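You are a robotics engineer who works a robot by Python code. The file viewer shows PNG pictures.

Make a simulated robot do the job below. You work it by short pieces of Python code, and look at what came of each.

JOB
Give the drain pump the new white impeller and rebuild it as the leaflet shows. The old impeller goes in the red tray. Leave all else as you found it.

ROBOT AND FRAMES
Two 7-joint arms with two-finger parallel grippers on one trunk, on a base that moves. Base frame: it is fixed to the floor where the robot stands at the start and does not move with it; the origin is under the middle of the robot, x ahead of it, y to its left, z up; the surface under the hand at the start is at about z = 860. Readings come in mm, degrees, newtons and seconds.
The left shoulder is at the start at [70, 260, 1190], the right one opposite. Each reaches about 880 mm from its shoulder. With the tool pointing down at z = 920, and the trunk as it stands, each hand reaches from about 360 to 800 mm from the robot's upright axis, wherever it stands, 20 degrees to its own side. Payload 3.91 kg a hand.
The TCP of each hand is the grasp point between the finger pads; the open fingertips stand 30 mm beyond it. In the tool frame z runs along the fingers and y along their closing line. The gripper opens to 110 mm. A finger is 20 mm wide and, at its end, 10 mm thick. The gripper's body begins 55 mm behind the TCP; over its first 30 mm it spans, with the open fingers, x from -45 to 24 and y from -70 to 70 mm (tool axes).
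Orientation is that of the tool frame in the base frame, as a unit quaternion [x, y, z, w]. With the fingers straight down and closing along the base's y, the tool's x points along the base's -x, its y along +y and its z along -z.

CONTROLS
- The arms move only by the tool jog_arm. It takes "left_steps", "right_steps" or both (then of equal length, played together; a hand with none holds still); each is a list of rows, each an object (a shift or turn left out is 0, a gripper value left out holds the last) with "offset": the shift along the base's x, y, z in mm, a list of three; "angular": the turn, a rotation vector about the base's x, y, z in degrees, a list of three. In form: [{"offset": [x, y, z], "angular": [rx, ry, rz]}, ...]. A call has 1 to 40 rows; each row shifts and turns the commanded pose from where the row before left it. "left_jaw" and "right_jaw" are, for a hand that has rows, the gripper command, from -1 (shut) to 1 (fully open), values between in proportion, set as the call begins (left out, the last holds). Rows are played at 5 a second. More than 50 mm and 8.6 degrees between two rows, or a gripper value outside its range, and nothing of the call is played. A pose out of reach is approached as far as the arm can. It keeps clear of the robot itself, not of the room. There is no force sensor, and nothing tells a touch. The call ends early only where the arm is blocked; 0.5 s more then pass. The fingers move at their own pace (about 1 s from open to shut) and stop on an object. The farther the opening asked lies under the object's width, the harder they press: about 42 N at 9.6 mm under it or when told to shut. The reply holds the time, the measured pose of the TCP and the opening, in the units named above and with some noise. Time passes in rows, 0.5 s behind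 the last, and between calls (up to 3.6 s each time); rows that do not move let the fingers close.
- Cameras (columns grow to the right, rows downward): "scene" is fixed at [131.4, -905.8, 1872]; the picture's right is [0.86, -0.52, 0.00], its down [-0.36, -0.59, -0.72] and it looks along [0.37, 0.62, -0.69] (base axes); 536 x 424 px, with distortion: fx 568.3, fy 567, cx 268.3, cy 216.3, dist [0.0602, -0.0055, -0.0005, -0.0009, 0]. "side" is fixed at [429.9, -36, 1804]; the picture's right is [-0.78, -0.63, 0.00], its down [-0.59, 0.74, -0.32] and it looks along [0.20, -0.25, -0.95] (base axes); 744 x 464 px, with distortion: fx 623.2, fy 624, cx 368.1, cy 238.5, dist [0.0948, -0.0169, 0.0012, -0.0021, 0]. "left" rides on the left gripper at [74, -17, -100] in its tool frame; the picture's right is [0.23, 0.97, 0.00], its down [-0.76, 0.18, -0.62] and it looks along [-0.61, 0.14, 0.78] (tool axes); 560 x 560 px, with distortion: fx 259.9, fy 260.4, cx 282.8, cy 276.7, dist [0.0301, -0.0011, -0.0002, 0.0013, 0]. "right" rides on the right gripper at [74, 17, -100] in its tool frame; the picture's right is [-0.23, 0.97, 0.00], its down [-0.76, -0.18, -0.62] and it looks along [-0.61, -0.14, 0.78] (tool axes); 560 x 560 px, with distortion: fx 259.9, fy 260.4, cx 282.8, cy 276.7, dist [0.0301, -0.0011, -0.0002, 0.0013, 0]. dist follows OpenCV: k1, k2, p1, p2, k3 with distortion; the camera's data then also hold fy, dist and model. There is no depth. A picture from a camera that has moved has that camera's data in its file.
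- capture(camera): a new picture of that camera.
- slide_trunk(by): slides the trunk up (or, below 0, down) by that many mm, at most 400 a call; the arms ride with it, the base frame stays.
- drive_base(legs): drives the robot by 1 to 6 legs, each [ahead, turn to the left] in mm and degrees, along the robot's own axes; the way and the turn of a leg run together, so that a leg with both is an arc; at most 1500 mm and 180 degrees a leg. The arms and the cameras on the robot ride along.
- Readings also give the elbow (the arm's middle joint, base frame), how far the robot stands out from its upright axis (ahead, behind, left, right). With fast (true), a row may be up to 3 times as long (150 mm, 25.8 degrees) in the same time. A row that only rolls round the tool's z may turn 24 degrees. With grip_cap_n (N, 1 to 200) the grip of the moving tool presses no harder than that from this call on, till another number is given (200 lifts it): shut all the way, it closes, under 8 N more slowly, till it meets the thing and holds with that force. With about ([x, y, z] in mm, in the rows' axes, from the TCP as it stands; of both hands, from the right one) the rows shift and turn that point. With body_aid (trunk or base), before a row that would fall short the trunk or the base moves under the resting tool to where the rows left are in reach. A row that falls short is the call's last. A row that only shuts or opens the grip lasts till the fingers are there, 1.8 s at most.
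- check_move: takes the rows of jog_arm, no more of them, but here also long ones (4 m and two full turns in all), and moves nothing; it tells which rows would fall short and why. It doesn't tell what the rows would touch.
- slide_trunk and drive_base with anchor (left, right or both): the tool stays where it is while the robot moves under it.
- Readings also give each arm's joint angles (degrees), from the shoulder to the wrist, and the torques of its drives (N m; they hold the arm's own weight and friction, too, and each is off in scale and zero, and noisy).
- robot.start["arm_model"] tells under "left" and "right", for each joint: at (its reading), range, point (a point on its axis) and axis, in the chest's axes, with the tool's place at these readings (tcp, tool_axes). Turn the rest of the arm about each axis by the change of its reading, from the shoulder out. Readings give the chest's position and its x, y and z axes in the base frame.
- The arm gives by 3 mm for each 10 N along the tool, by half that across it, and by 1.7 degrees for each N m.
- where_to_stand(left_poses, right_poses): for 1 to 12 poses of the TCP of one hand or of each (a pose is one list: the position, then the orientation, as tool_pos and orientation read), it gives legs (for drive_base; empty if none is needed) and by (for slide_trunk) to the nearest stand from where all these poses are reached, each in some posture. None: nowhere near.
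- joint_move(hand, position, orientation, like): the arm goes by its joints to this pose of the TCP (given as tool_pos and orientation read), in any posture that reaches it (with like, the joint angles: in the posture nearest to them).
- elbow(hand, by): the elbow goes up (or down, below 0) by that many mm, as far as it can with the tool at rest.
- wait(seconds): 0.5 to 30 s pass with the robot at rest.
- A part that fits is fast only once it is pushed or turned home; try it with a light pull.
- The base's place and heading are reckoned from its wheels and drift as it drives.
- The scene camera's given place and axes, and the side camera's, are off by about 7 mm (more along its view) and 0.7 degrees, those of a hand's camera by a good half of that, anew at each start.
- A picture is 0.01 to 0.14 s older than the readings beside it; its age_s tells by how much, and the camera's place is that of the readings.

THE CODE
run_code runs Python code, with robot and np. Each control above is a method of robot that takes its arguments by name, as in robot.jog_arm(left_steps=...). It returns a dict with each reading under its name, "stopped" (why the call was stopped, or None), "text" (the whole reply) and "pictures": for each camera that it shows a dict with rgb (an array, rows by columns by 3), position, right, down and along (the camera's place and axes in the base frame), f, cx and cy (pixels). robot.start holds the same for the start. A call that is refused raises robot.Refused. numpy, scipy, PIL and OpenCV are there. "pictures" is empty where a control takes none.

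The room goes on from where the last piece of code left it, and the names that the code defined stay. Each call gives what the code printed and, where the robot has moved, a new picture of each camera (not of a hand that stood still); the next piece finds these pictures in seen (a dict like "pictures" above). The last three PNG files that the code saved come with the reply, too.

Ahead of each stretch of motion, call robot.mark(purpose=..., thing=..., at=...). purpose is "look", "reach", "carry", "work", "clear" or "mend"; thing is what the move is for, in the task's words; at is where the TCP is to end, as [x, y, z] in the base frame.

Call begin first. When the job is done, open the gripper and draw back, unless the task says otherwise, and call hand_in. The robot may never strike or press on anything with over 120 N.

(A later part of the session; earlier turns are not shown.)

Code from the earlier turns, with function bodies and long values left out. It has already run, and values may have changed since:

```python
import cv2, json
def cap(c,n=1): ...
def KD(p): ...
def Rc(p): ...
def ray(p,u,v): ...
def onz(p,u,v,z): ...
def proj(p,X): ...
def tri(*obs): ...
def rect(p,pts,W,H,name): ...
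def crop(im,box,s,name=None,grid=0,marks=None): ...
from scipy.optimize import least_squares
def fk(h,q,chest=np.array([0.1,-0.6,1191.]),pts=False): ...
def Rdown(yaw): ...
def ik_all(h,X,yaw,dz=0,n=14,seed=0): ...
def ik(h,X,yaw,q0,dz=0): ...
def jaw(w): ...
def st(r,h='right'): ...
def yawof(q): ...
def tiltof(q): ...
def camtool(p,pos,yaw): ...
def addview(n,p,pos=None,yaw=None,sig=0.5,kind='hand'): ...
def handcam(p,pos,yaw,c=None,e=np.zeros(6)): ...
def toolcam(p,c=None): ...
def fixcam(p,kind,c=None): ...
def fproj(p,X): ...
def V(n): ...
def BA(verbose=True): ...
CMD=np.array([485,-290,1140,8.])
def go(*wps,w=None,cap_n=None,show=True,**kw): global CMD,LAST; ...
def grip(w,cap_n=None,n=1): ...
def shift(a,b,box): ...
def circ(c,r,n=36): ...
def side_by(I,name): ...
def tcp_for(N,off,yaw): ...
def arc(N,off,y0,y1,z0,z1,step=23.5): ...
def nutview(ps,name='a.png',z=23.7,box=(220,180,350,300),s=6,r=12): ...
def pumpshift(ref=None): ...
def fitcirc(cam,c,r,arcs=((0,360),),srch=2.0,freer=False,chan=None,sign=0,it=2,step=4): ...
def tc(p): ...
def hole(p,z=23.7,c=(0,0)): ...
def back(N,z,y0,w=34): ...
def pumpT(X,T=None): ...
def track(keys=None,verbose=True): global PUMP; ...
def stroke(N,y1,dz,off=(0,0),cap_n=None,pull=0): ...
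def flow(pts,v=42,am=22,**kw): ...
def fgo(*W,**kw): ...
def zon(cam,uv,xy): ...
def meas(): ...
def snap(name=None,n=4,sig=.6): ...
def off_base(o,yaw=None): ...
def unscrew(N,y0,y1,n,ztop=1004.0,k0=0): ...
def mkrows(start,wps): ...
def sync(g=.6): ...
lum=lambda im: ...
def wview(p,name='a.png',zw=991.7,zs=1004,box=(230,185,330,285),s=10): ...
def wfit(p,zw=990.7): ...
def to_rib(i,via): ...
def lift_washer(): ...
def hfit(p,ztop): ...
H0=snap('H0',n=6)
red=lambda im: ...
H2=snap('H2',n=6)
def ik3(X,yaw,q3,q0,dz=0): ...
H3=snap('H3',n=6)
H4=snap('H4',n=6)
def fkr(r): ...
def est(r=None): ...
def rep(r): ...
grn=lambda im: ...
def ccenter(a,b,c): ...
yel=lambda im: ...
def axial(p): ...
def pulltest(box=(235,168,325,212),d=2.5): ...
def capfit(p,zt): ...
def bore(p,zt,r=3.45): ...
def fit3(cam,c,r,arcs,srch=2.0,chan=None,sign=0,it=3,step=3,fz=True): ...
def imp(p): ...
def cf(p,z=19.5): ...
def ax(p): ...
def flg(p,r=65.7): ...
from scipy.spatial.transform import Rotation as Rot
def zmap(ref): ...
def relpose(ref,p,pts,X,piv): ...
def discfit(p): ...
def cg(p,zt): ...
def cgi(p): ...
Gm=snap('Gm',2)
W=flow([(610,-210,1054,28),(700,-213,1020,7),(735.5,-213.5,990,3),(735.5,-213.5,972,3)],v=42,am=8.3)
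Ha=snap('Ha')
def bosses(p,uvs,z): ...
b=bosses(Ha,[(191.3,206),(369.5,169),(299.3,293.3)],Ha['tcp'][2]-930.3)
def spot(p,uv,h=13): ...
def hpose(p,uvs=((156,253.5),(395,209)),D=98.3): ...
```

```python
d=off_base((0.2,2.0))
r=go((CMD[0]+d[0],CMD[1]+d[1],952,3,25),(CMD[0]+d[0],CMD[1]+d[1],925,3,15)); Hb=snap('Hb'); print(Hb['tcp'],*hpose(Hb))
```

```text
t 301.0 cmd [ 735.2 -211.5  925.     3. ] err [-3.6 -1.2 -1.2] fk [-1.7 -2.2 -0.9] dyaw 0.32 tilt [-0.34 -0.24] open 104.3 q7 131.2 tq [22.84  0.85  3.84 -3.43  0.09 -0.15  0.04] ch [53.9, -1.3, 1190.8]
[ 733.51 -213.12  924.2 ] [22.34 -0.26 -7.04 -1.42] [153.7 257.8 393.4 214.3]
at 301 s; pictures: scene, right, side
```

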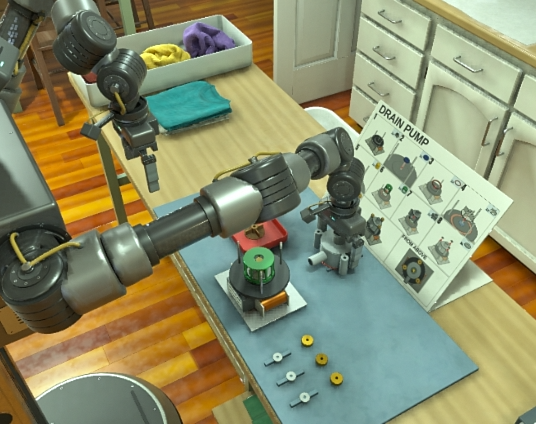

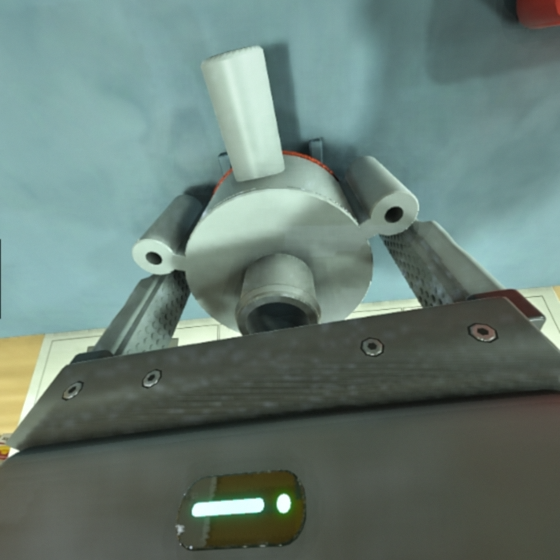

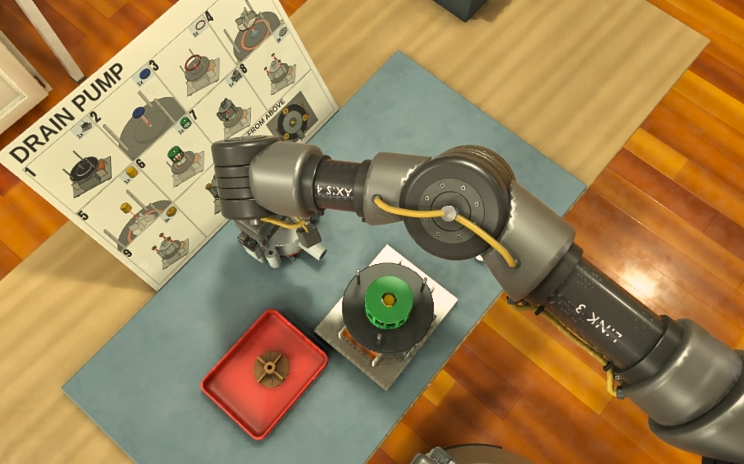

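```python
d=off_base((-0.8,-0.8))
r=go((CMD[0]+d[0],CMD[1]+d[1],926,3),w=0,cap_n=30); Hc=snap('Hc'); print(Hc['tcp'],*hpose(Hc))
assert 82<r['right_opening']<86
robot.mark(purpose='carry',thing='housing',at=[525.4,-208,982.5])
r=go((CMD[0],CMD[1],934,3,8),(CMD[0]-2,CMD[1],960,3,26)); Hd=snap('Hd'); print(Hd['tcp'],*hpose(Hd))
side_by([crop(p,(130,90,430,300),2.5) for p in (Hc,Hd)],'a.png')
Sc=cap('scene',4); crop(Sc,(280,180,400,300),7,'b.png')
```

```text
t 301.9 cmd [ 736.  -212.3  926.     3. ] err [-1.  -1.6 -1.9] fk [-0.4 -0.5 -0.5] dyaw 0.55 tilt [-0.22 -0.24] open 84.1 q7 130.6 tq [22.67  0.82  3.06 -3.65 -0.07 -0.18  0.08] ch [54.0, 0.3, 1190.1]
[ 736.1  -213.19  925.41] [24.02  0.86 -4.99 -1.34] [155.9 251.5 394.9 207.1]
t 302.9 cmd [ 734.  -212.3  960.     3. ] err [-3.  -0.9 -2.6] fk [-1.3  0.5 -1.5] dyaw 0.32 tilt [-0.22 -0.24] open 84.0 q7 129.9 tq [22.75  0.14  3.54 -4.89 -0.13 -0.02 -0.06] ch [54.2, 0.2, 1190.0]
[ 732.65 -213.04  958.8 ] [24.03  0.85 -5.   -1.34] [155.9 251.5 394.9 207.1]
at 303 s; pictures: scene, right, side, a.png, b.png
```

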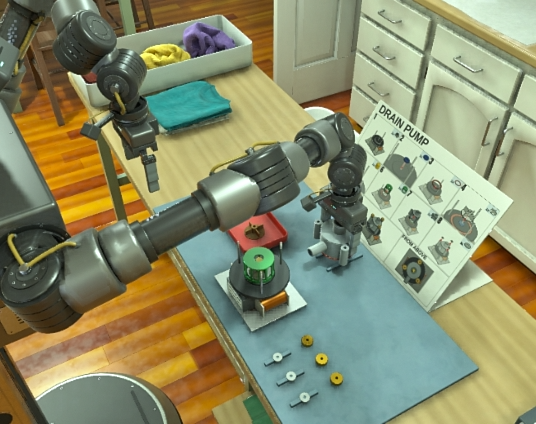

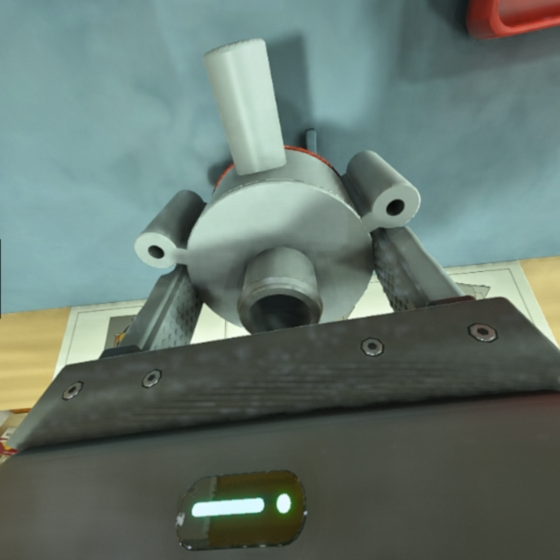

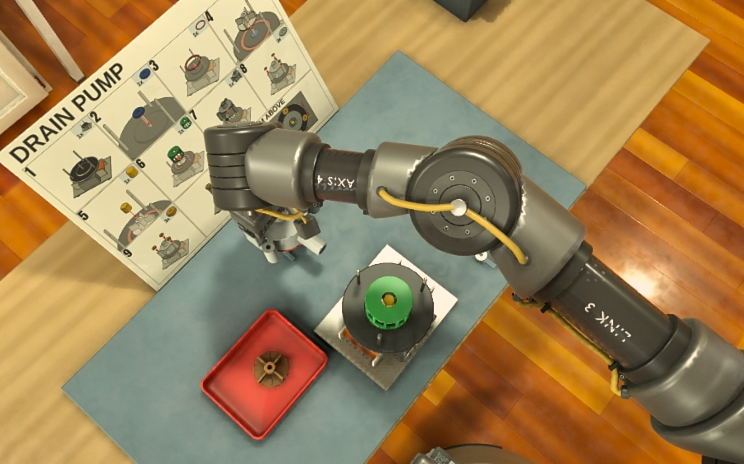

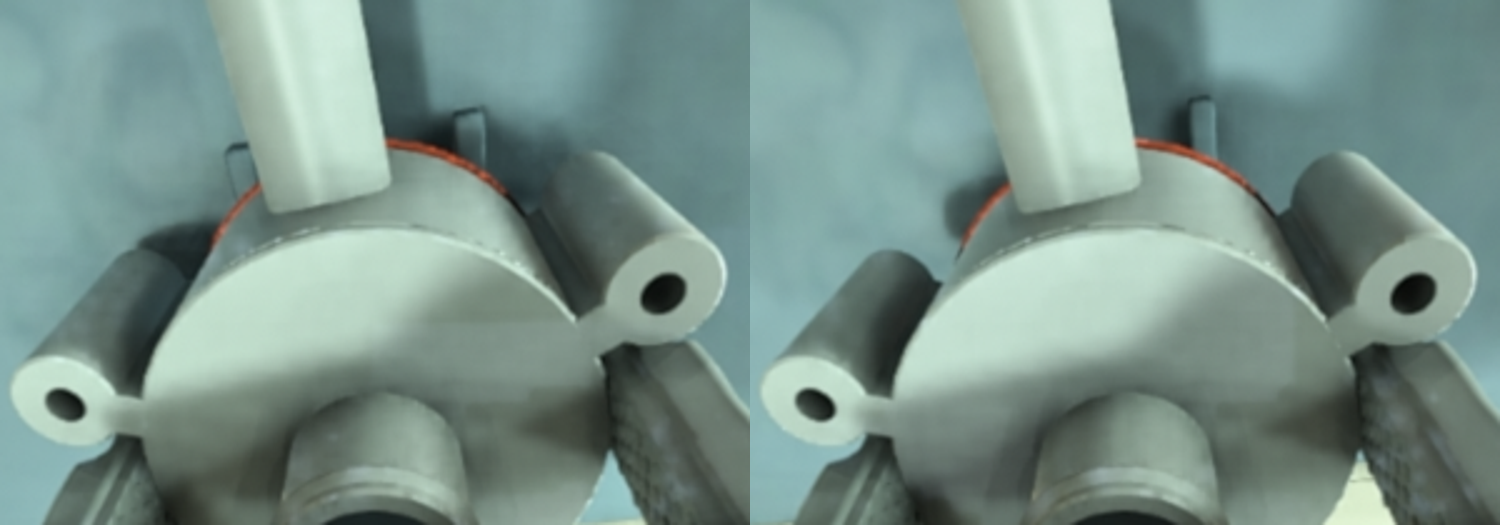

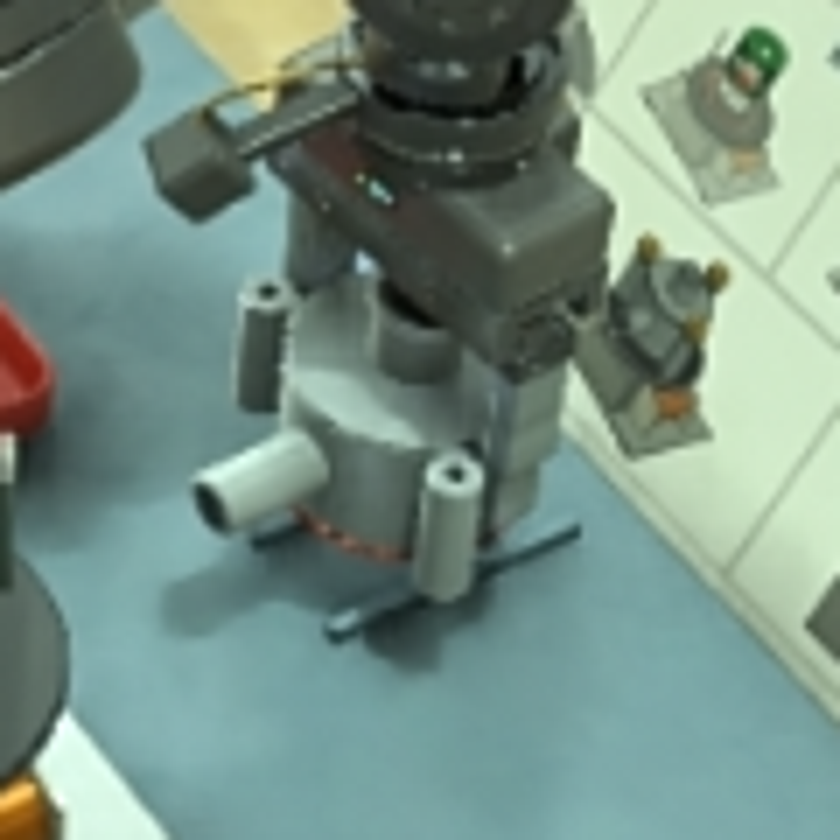

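```python
W=flow([(728,-212,1010,2.5),(700,-211,1066,1.5),(655,-209.5,1080,.5)],v=38,am=8.3)
r=go(*W)
r=robot.drive_base(legs=[[-55,0]]); LAST=r; print(r['text'][:900])
print(r['robot x, y, heading'],r['right_tool_pos'],yawof(r['right_orientation']))
```

```text
t 304.6 cmd [ 655.  -209.5 1080.     0.5] err [-0.3 -0.6  2.3] fk [-0.6  0.6  3.6] dyaw 0.19 tilt [ 0.   -0.11] open 84.0 q7 148.1 tq [18.78 -0.35  4.91 -4.53  0.07 -0.02  0.02] ch [53.7, 0.8, 1190.4]
time: 306.4
left_tool_pos: [318.6, -11.4, 1168.9]
left_orientation: [-0.002, 1.0, 0.0, -0.001]
left_opening: 110.2
left_joint angles: [142.0, 1.9, -94.8, 118.0, -57.5, 43.2, -143.0]
left_joint torques: [8.27, 5.14, 2.86, -7.01, -0.06, 0.27, -0.03]
left_elbow: [307.5, 243.1, 1487.8]
right_tool_pos: [603.2, -210.5, 1079.3]
right_orientation: [-0.006, 1.0, -0.001, -0.001]
right_opening: 84.0
right_joint angles: [122.8, 16.2, -124.8, 79.0, -72.3, 35.4, 148.0]
right_joint torques: [19.74, -0.58, 5.51, -4.81, -0.1, 0.04, 0.01]
right_elbow: [389.7, -341.3, 1372.8]
trunk travel left (down, up): [-700.0, 240.0]
robot x, y, heading: [-0.0, -2.0, 0.1]
stands out: [657.0, 284.0, 323.0, 424.0]
chest position: [2.5, -0.3, 1189.1]
chest axes: [[1.0, 0.0015, -0.0024], [-0.0015, 1.0, 0.0003], [0.0024, -0.0003, 1.0]]
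[-0.0, -2.0, 0.1] [603.2, -210.5, 1079.3] 0.6874265245563164
at 306 s; pictures: scene, right, left, side
```

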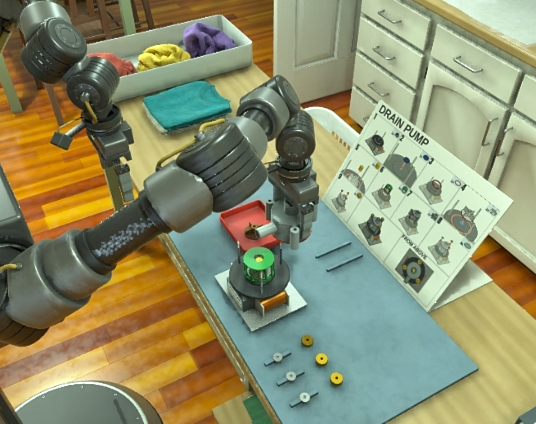

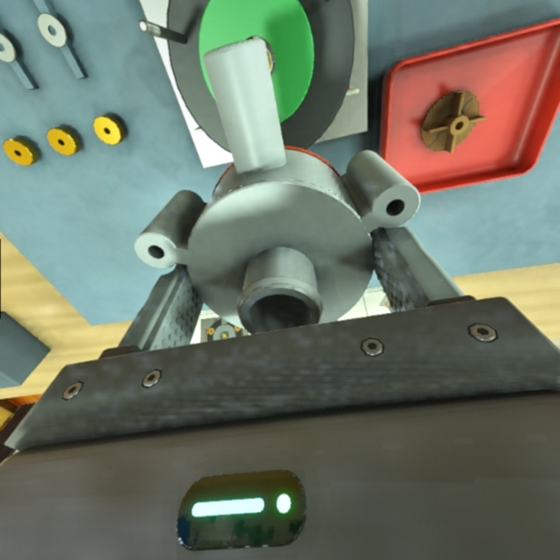

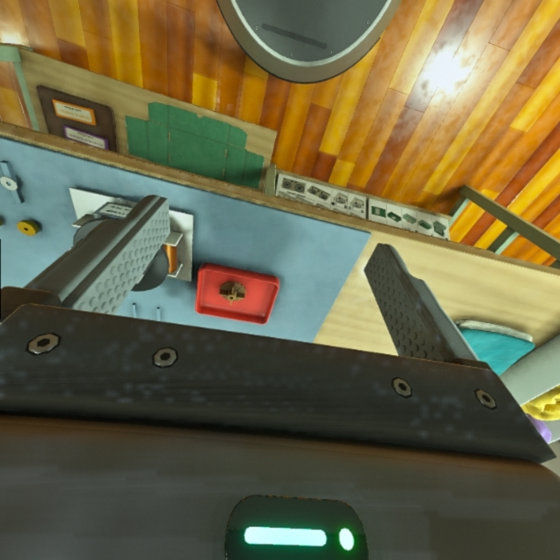

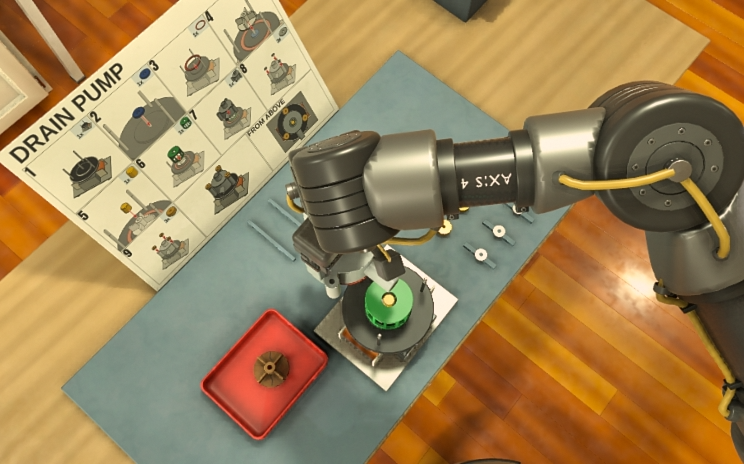

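```python
CMD[:]=[600,-210,1080,0.6]
es=np.array([est()[2] for i in range(5)]); print(es.mean(0),es.std(0)); CMD[:2]+=es.mean(0)[:2]-[1,0]; print(CMD)
W=flow([(560,-209,1079,0.3),(526.5,-208,1077,0.2)],v=30,am=8.3)
rows,_=mkrows(CMD,W); print(robot.check_move(right_steps=rows)['text'][:400])
r=go(*W); He=snap('He'); print(est(),He['tcp'],*hpose(He))
side_by([crop(p,(130,60,430,270),2.5,grid=20) for p in (He,H4)],'a.png')
```

```text
[2.47 0.48 2.8 ] [0. 0. 0.]
[ 601.47 -209.52 1080.      0.6 ]
every row is in reach
t 308.4 cmd [ 526.47 -208.02 1077.      0.2 ] err [-2.67 -2.58  2.7 ] fk [-4.  -1.8  2.9] dyaw 0.03 tilt [-0.23 -0.  ] open 84.0 q7 163.4 tq [16.75 -1.83  5.65 -3.45 -0.03  0.02 -0.03] ch [-1.3, 0.1, 1189.1]
[[-2.67 -2.58  2.7 ]
 [-4.   -1.76  2.91]
 [-0.82 -1.92  2.1 ]] [ 523.98 -210.11 1079.57] [24.03  0.84 -5.01 -1.34] [155.9 251.5 394.9 207.1]
at 308 s; pictures: scene, right, side, a.png
```

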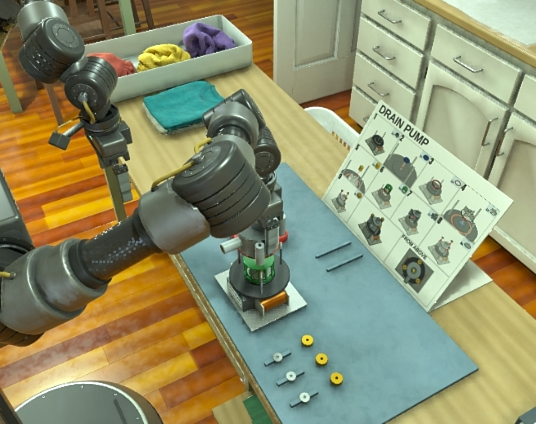

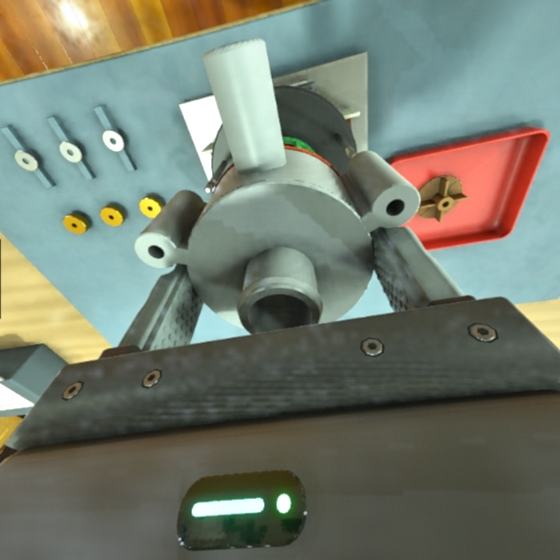

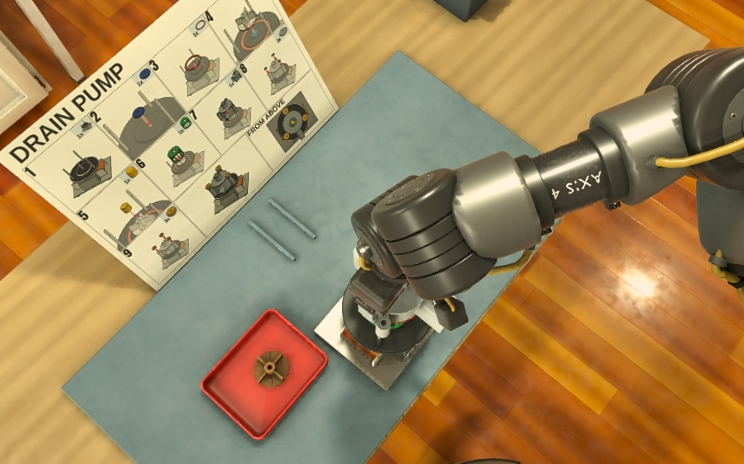

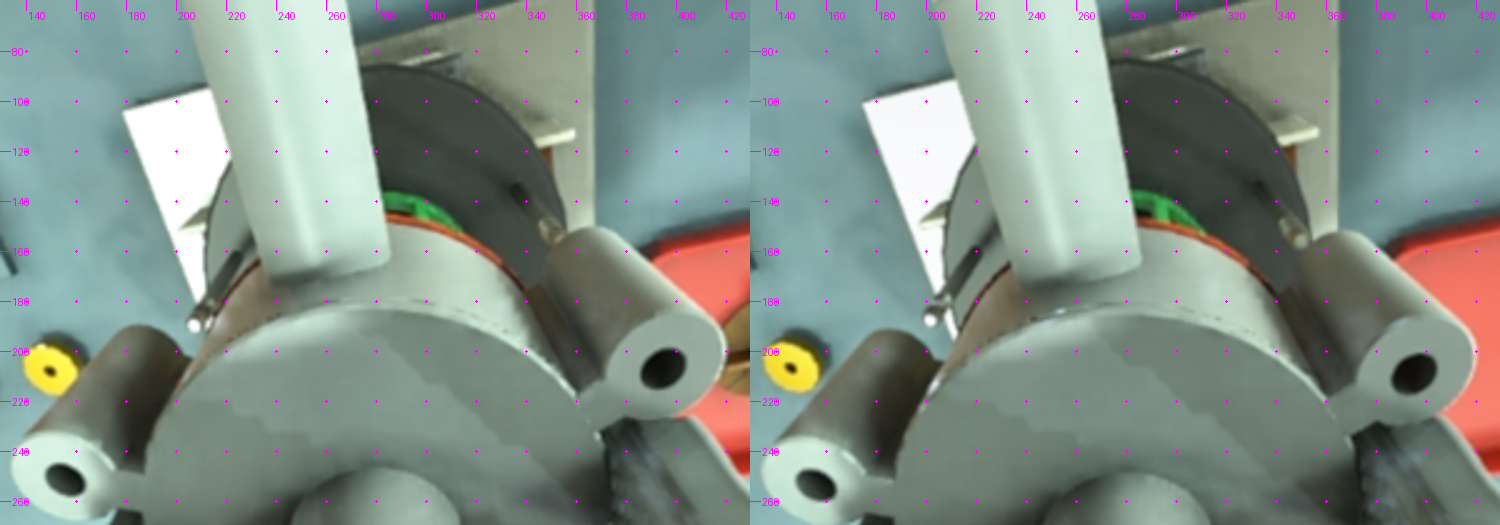

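```python
side_by([crop(p,(160,40,390,210),3.3,grid=20) for p in (He,H4)],'a.png')
side_by([crop(p,(160,40,390,210),3.3,grid=20) for p in (H3,H2)],'b.png')
```

```text
at 308 s; pictures: a.png, b.png
```

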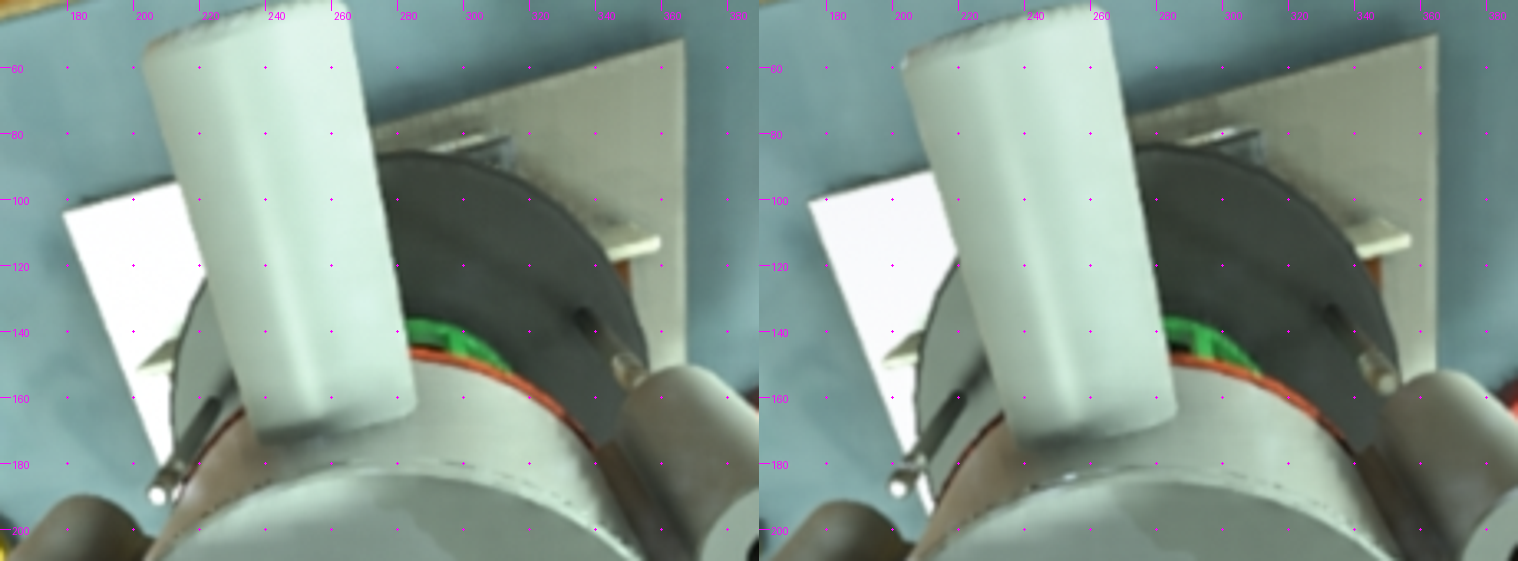

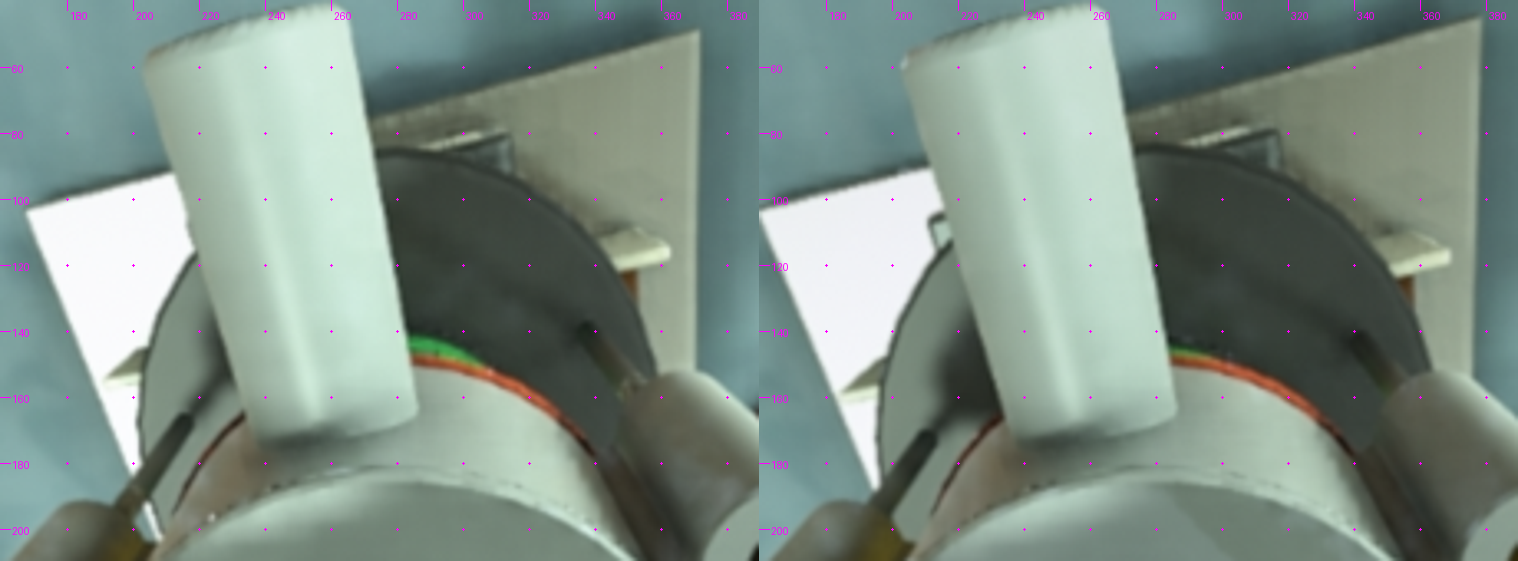

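```python
def ptrack(ref,feats,p,guess=None,verbose=False,prior=.3,piv=None):
    """pose of hand in p relative to ref (shift, rot deg), from features (uv in ref, z)"""
    X=np.array([onz(ref,*f[0],f[1]) for f in feats]); piv=ref['tcp'] if piv is None else piv
    g0=cv2.cvtColor(ref['rgb'],cv2.COLOR_RGB2GRAY).astype(np.float32); g1=cv2.cvtColor(p['rgb'],cv2.COLOR_RGB2GRAY).astype(np.float32)
    x=np.r_[p['tcp']-ref['tcp'],0,0,p['yaw']-ref['yaw']] if guess is None else np.array(guess,float)
    def pr(Xw,x): return fproj(ref,Rot.from_rotvec(np.radians(x[3:])).inv().apply(Xw-piv-x[:3])+piv)
    for it,S in enumerate((7,3)):
        obs=[];idx=[]
        for i,f in enumerate(feats):
            h=f[2] if len(f)>2 else 6; u0=np.array(f[0],float)
            B=np.array([onz(ref,*(u0+d),f[1]) for d in ((0,0),(5,0),(0,5))]); q=pr(B,x); J=np.c_[(q[1]-q[0])/5,(q[2]-q[0])/5]
            T=cv2.getRectSubPix(g0,(2*h+1,2*h+1),tuple(u0)); n=h+S
            Wp=cv2.warpAffine(g1,np.c_[J,q[0]-J@[n,n]].astype(np.float32),(2*n+1,2*n+1),flags=cv2.INTER_CUBIC|cv2.WARP_INVERSE_MAP)
            M=cv2.matchTemplate(Wp,T,cv2.TM_CCOEFF_NORMED); _,cc,_,loc=cv2.minMaxLoc(M)
            w=np.array([[1,0,loc[0]],[0,1,loc[1]]],np.float32)
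            try: cc,w=cv2.findTransformECC(T,Wp,w,cv2.MOTION_TRANSLATION,(3,60,1e-5),None,1)
            except Exception: continue
            if cc<.85: continue
            obs.append(q[0]+J@(w[:,2]-S)); idx.append(i)
        obs=np.array(obs)
        s=least_squares(lambda x:np.r_[(pr(X[idx],x)-obs).ravel(),x[3:5]/prior*.15],x,loss='cauchy',f_scale=.25); x=s.x
    if verbose: print(idx,s.fun.round(1))
    return x.round(2),len(idx),np.median(np.abs(s.fun)).round(2)
FH=[((175.5,101.5),874),((364.5,51),874),((199,148.5),915,5),((355,112.5),915,5),((310,80),915,5),((221,160),935.2,4),((334,135),935.2,5),((202,187.5),1004,3),((348,118),915,4)]
pv=H4['tcp']-[0,0,47]
for n in ['H3','H2','H1','H0','He']:
    print(n,globals()[n]['tcp'].round(1),ptrack(H4,FH,globals()[n],piv=pv,verbose=True))
t=tc(H0); print('H0 stud tops',[onz(t,*spot({'rgb':255-H0['rgb']},uv,4),H0['tcp'][2]-1004).round(2) for uv in ((141,275.5),(408.5,229))])
t=tc(H4); print('H4 stud tops',[onz(t,*uv,H4['tcp'][2]-1004).round(2) for uv in ((201.8,187.5),(349.5,156))])
t=tc(H4); print('holes',[onz(t,*uv,-5.55).round(2) for uv in ((156.3,253.6),(395.2,209.1))])
```

```text
[0, 1, 2, 3, 4, 5, 6, 8] [ 0.1 -0.6 -0.2 -0.  -0.6  0.1  0.   0.  -0.6  0.2 -0.  -0.1  0.1 -0.1  0.3 -0.  -0.1 -0.1]
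H3 [ 526.2 -208.1 1058.4] (array([ -0.43,   0.22, -19.97,  -0.15,  -0.19,  -0.  ]), 8, np.float64(0.09))
[0, 1, 2, 3, 4, 5, 6, 8] [ 0.1 -1.3 -0.  -0.  -1.3  0.1 -0.   0.1 -0.5  0.1 -0.  -0.1  0.1 -0.1  0.6 -0.1  0.  -0.2]
H2 [ 526.9 -208.2 1039.9] (array([  0.85,  -0.48, -37.95,   0.06,  -0.32,   0.18]), 8, np.float64(0.11))
[0, 1, 3, 4, 5, 8] [  0.   -0.   -0.1  -0.    0.6   0.   -0.1  -0.1   0.8 -14.8   1.8   0.2  -0.    0.2]
H1 [ 525.9 -207.8  986.8] (array([  1.07,   0.12, -92.96,  -0.04,   0.31,  -0.11]), 6, np.float64(0.12))
[0, 1, 4, 7, 8] [ 0.  -0.   0.1  0.1 -0.1 -0.   0.   3.5  2.8 -0.   0.1  0.1]
H0 [ 525.5 -207.9  982.5] (array([ -0.01,  -0.68, -97.28,   0.3 ,   0.12,  -0.1 ]), 5, np.float64(0.05))
[0, 1, 2, 3, 4, 5, 6, 7, 8] [-0.   0.   0.1 -0.   0.2 -0.1 -0.2  0.  -0.  -0.  -0.2  0.3 -0.  -0.2  0.   0.   0.3  0.1  0.   0.1]
He [ 524.  -210.1 1079.6] (array([-1.88, -2.92,  1.46,  0.09,  0.16, -0.66]), 9, np.float64(0.06))
H0 stud tops [array([ 24.83, -47.75, -21.52]), array([ 22.76,  48.84, -21.52])]
H4 stud tops [array([ 24.34, -48.37,  74.61]), array([21.88, 48.8 , 74.61])]
holes [array([ 24.46, -48.28,  -5.55]), array([22.31, 49.95, -5.55])]
at 308 s; pictures: none, as the robot has not moved
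```

```python
HT=np.array([0.95,-0.5])
r=go((CMD[0]+2.5,CMD[1]+2.0,CMD[2]-23,CMD[3]+.7,12)); Hf=snap('Hf'); print(Hf['tcp'],*hpose(Hf))
x=ptrack(H4,FH,Hf,piv=pv); print(x,HT-x[0][:2])
FH3=[((168.5,103.5),874),((370,50),874),((193.5,153),915,5),((358,116),915,5),((313,80.5),915,5),((216,166),935.2,4),((337,139),935.2,5),((350,122),915,4)]
pv3=H3['tcp']-[0,0,47]; x=ptrack(H3,FH3,Hf,piv=pv3); print(x,HT-[-.43,.22]-x[0][:2])
side_by([crop(p,(160,40,390,220),3.2,grid=20) for p in (Hf,H3)],'a.png')
```

```text
t 309.4 cmd [ 528.97 -206.02 1054.      0.9 ] err [-0.27 -2.58  1.3 ] fk [-1.8 -1.8  1.7] dyaw -0.10 tilt [-0.23 -0.  ] open 84.0 q7 163.1 tq [18.01 -0.57  5.91 -3.45 -0.05 -0.1   0.04] ch [-1.5, -0.1, 1189.1]
[ 528.76 -208.08 1055.78] [24.03  0.85 -5.01 -1.34] [155.9 251.5 394.9 207.1]
(array([  3.16,  -0.36, -21.66,  -0.05,  -0.03,   0.09]), 8, np.float64(0.07)) [-2.21 -0.14]
(array([ 3.47, -0.58, -1.55,  0.1 ,  0.09,  0.11]), 8, np.float64(0.07)) [-2.09 -0.14]
at 309 s; pictures: scene, right, side, a.png
```

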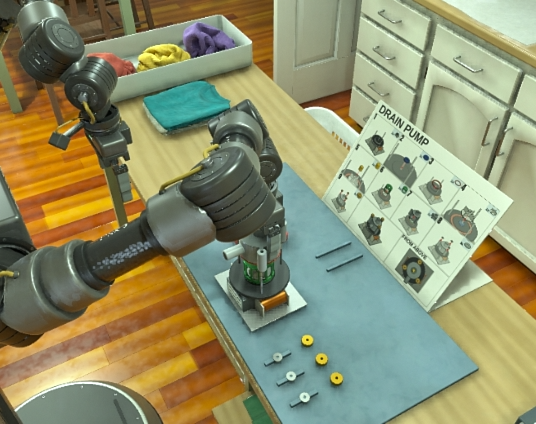

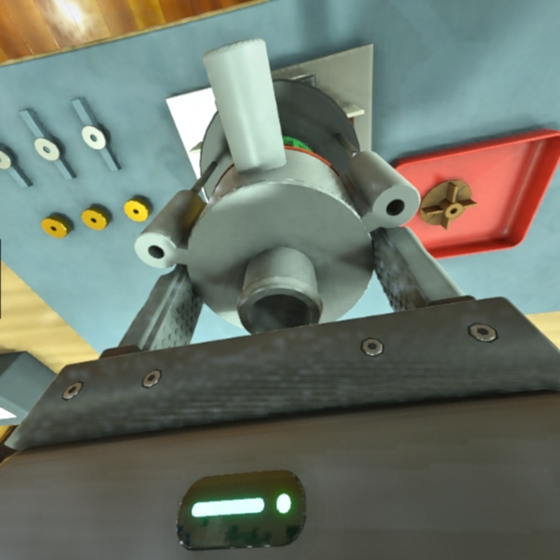

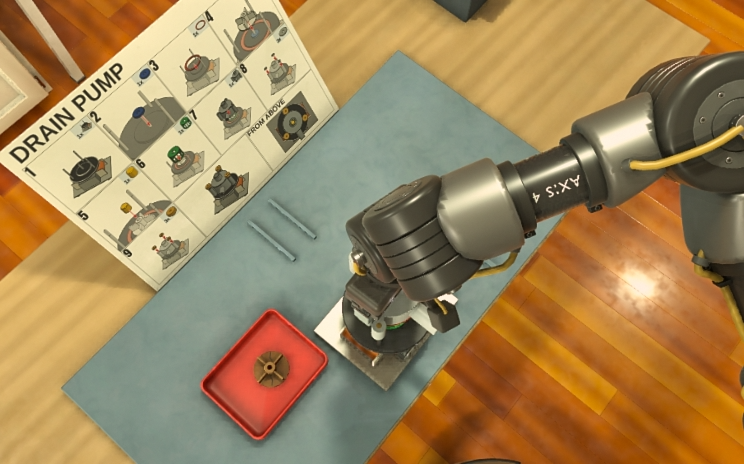

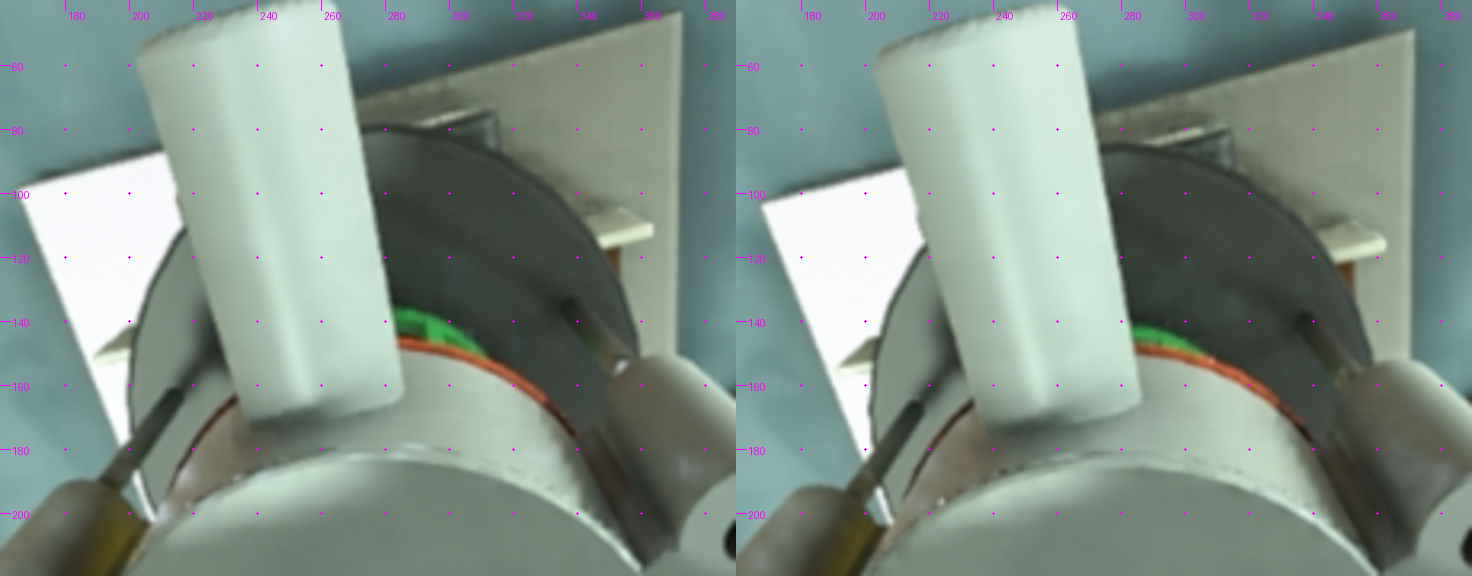

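```python
def hal(p):
    x=ptrack(H3,FH3,p,piv=pv3); e=HT-[-.43,.22]-x[0][:2]; print('z',(H3['tcp'][2]+x[0][2]).round(1),x,'need',e,hpose(p)[0]); return e
r=go((CMD[0]-1.5,CMD[1]-.1,CMD[2]-1.5,CMD[3])); Hg=snap('Hg'); e=hal(Hg)
```

```text
t 310.0 cmd [ 527.47 -206.12 1052.5     0.9 ] err [-2.27 -2.98  0.9 ] fk [-2.1 -1.3  2. ] dyaw -0.10 tilt [-0.23 -0.  ] open 84.0 q7 163.6 tq [17.11 -0.42  6.79 -3.42  0.05 -0.07 -0.05] ch [-1.4, -0.2, 1189.1]
z 1055.2 (array([ 1.62, -0.77, -3.2 ,  0.11,  0.18,  0.1 ]), 8, np.float64(0.06)) need [-0.24  0.05] [24.03  0.85 -5.   -1.34]
at 310 s; pictures: scene, side
```

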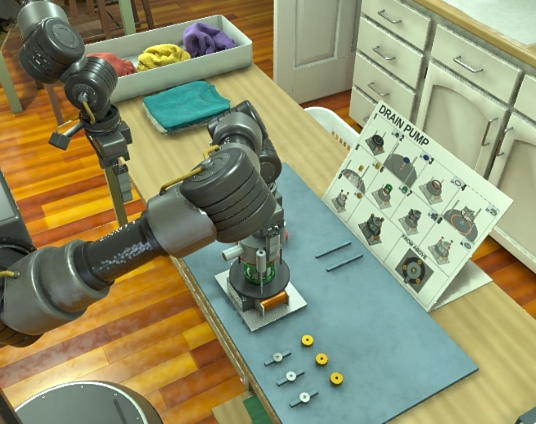

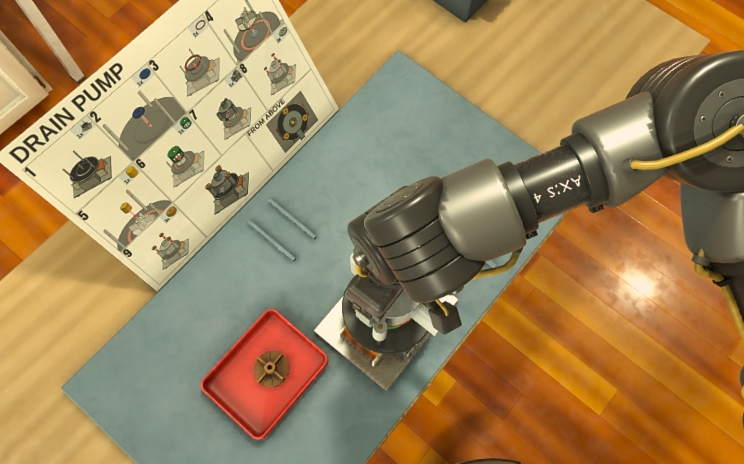

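```python
r=go((CMD[0]-.2,CMD[1],CMD[2]-8.5,CMD[3],2.9)); Hh=snap('Hh'); e=hal(Hh)
```

```text
t 311.0 cmd [ 527.27 -206.12 1044.      0.9 ] err [-1.57 -0.78  2.2 ] fk [-1.5 -0.3  2.2] dyaw -0.10 tilt [-0.23 -0.  ] open 84.0 q7 163.9 tq [17.13 -0.47  5.76 -3.51  0.12 -0.13  0.02] ch [-1.4, -0.2, 1189.1]
z 1047.5 (array([  1.85,  -0.07, -10.92,   0.19,   0.09,   0.12]), 8, np.float64(0.08)) need [-0.47 -0.65] [24.03  0.85 -5.   -1.34]
at 311 s; pictures: scene, right, side
```

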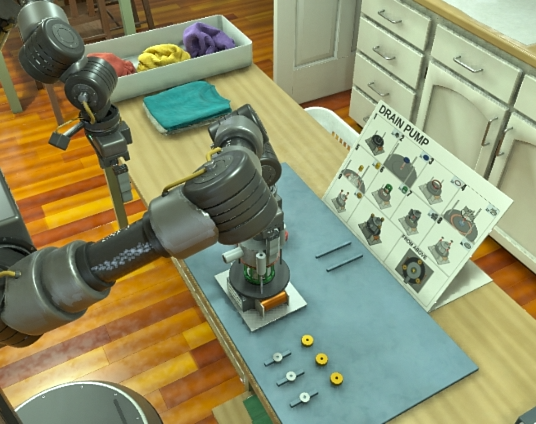

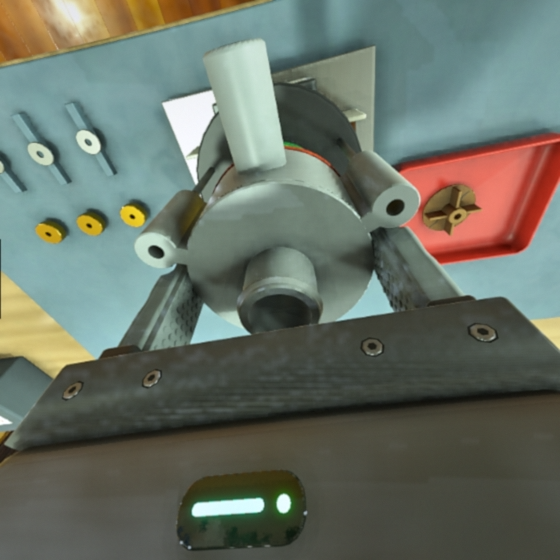

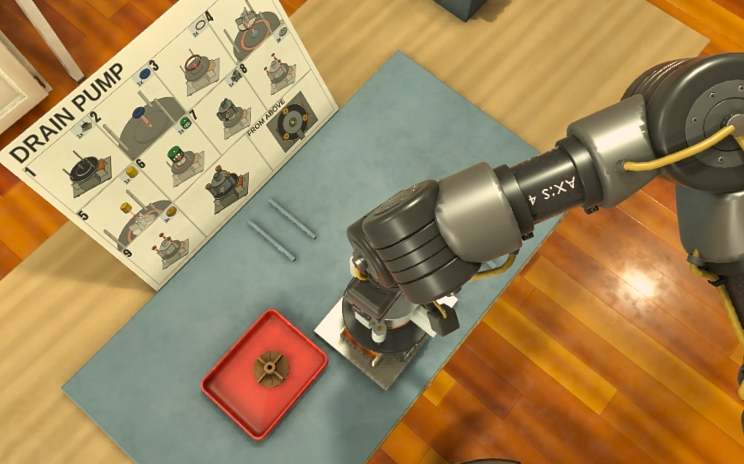

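```python
r=go((CMD[0]-.3,CMD[1]-.4,CMD[2]-7,CMD[3],3.5)); Hi=snap('Hi'); e=hal(Hi)
if abs(Hi['tcp'][2]-CMD[2]-2)<2:
    r=go((CMD[0]+.5*e[0],CMD[1]+.5*e[1],CMD[2]-15,CMD[3],5)); Hj=snap('Hj'); e=hal(Hj)
```

```text
t 312.0 cmd [ 526.97 -206.52 1037.      0.9 ] err [ 0.63 -0.98  0.4 ] fk [-0.6 -0.4  2. ] dyaw -0.10 tilt [-0.23 -0.  ] open 84.0 q7 164.1 tq [17.71 -0.57  5.84 -3.09  0.09 -0.12  0.06] ch [-1.2, -0.1, 1189.1]
z 1039.7 (array([  2.13,   0.02, -18.7 ,   0.08,   0.19,   0.12]), 8, np.float64(0.09)) need [-0.75 -0.74] [24.03  0.85 -5.01 -1.35]
t 313.2 cmd [ 526.57 -206.92 1022.      0.9 ] err [-0.37 -1.88  1.9 ] fk [-1.4 -1.6  2.2] dyaw -0.10 tilt [-0.23  0.11] open 84.0 q7 164.5 tq [17.7  -0.61  6.06 -2.87  0.01 -0.12  0.  ] ch [-1.1, -0.2, 1189.1]
z 1024.7 (array([  1.17,  -1.56, -33.7 ,   0.11,   0.23,   0.05]), 8, np.float64(0.08)) need [0.21 0.84] [24.02  0.85 -5.   -1.34]
at 313 s; pictures: scene, right, side
```

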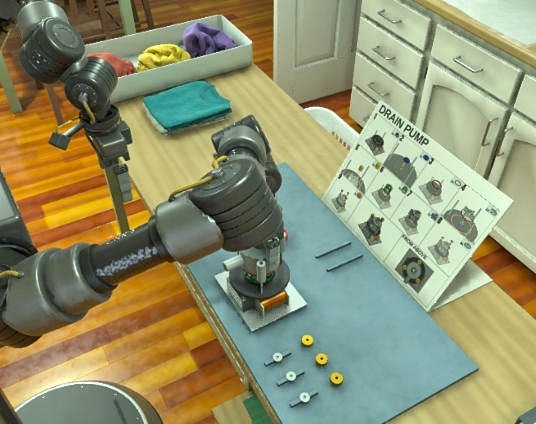

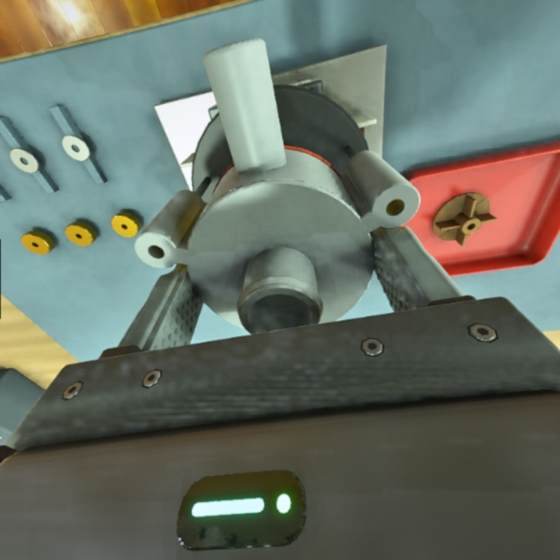

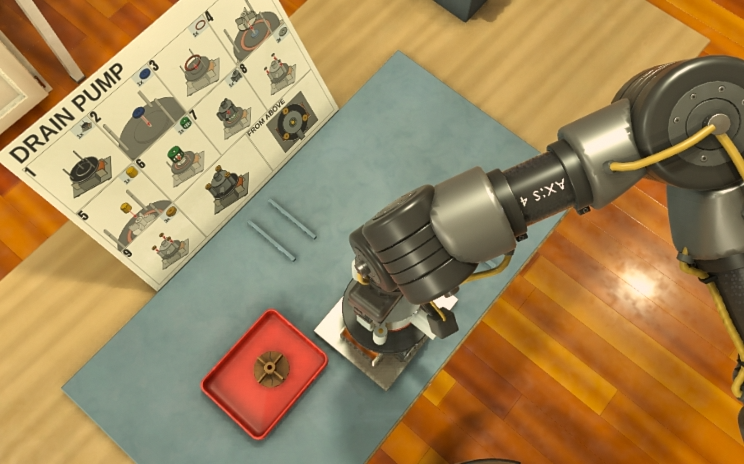

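```python
r=go((CMD[0]+.1,CMD[1]+.4,988,CMD[3],7)); Hk=snap('Hk')
side_by([crop(p,(120,60,440,300),2.3,grid=20) for p in (Hk,H0)],'a.png')
side_by([crop(p,b,7,grid=10) for p in (Hk,H0) for b in ((130,235,180,290),(375,190,425,245))],'b.png')
```

```text
t 314.5 cmd [ 526.67 -206.52  988.      0.9 ] err [-1.97 -0.38  1.1 ] fk [-0.9 -0.2  1.5] dyaw -0.21 tilt [-0.23 -0.12] open 84.0 q7 165.5 tq [18.86 -0.45  6.8  -2.74  0.16 -0.02 -0.02] ch [-1.3, 0.0, 1189.2]
at 315 s; pictures: scene, right, side, a.png, b.png
```

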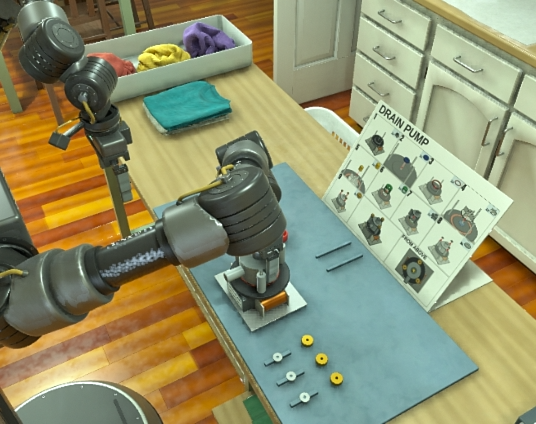

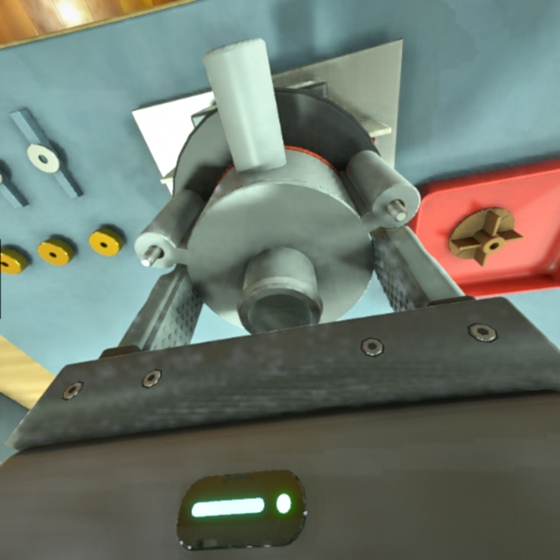

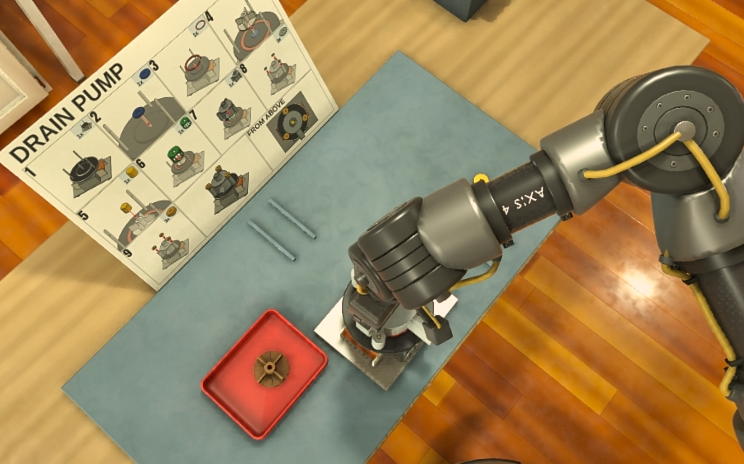

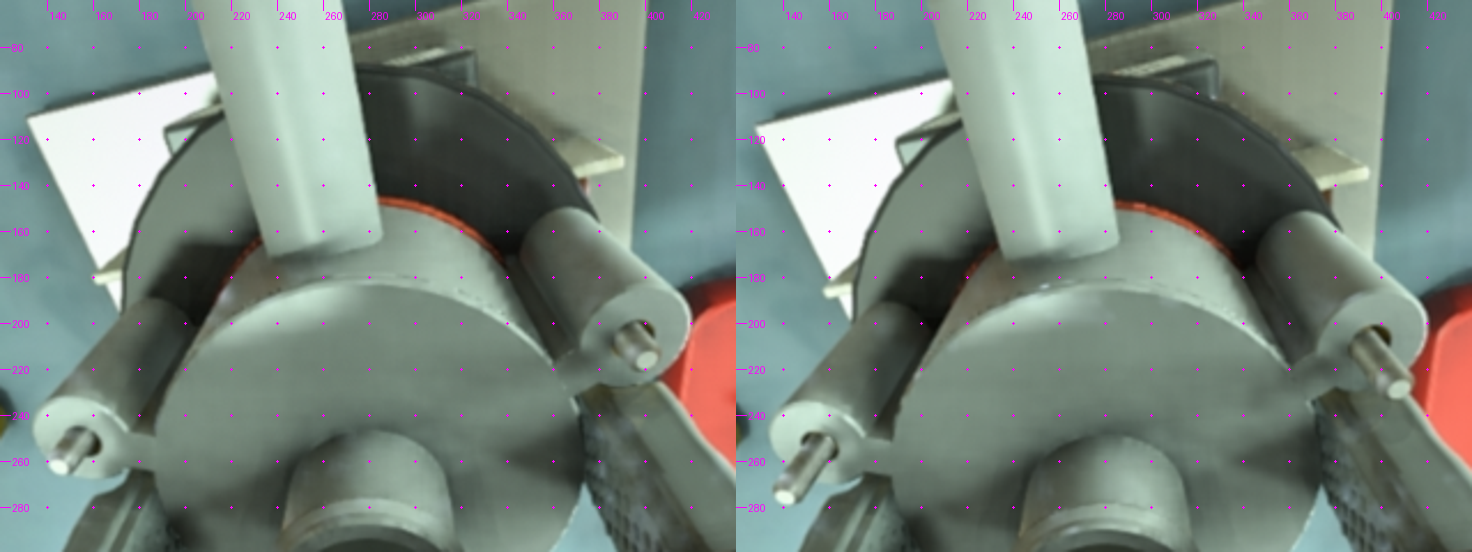

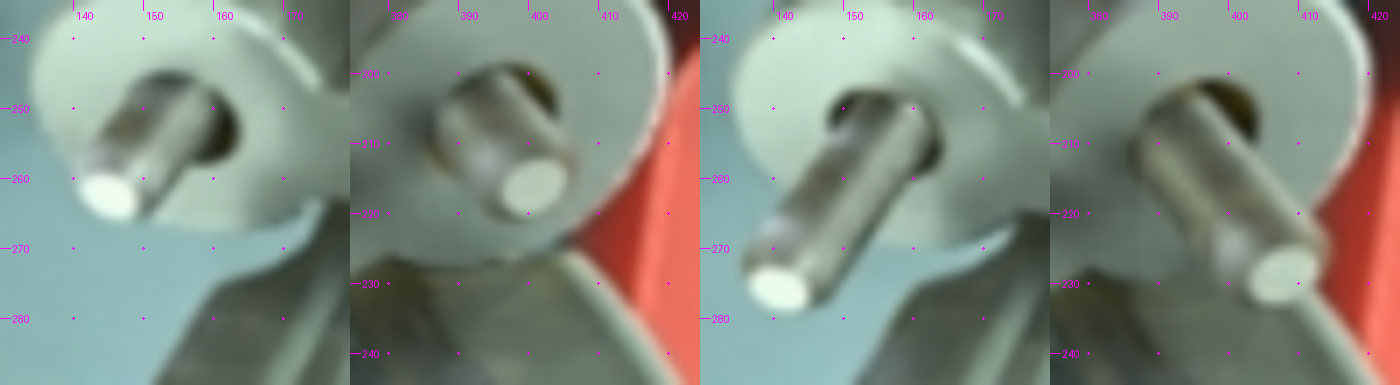

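```python
def pair(p,c,D=97.3):
    t=tc(p); z=least_squares(lambda z:np.linalg.norm(onz(t,*c[0],z[0])-onz(t,*c[1],z[0]))-D,[0.]).x[0]
    A,B=onz(t,*c[0],z),onz(t,*c[1],z); return np.r_[(A+B)[:2]/2,z,np.degrees(np.arctan2(B[0]-A[0],B[1]-A[1]))].round(2)
print('Hk studs',pair(Hk,[(145,262.7),(400.7,216.2)]),'holes',pair(Hk,[(155.9,251.5),(394.9,207.1)]))
print('H0 studs',pair(H0,[(140.8,276),(408,229)]),'holes',pair(H0,[(156.3,253.7),(395.2,209.2)]))
FH0=[((129,114.5),874),((402,43),874),((160.5,186),915,5),((392,134),915,5),((327,86.5),915,5),((190.5,121),915,4)]
print(ptrack(H0,FH0,Hk,piv=H0['tcp']-[0,0,47],verbose=True))
```

```text
Hk studs [ 25.03   0.17 -14.49  -1.29] holes [24.52  1.03 -5.97 -1.35]
H0 studs [ 23.39   0.37 -20.94  -1.25] holes [23.83  0.99 -6.49 -1.25]
[0, 1, 2, 3, 4, 5] [-0.2  0.   0.   0.   0.3 -0.3  0.1 -0.  -0.2  0.1 -0.   0.  -0.   0.1]
(array([ 1.55,  0.19,  6.41, -0.03,  0.18,  0.04]), 6, np.float64(0.07))
at 315 s; pictures: none, as the robot has not moved
```

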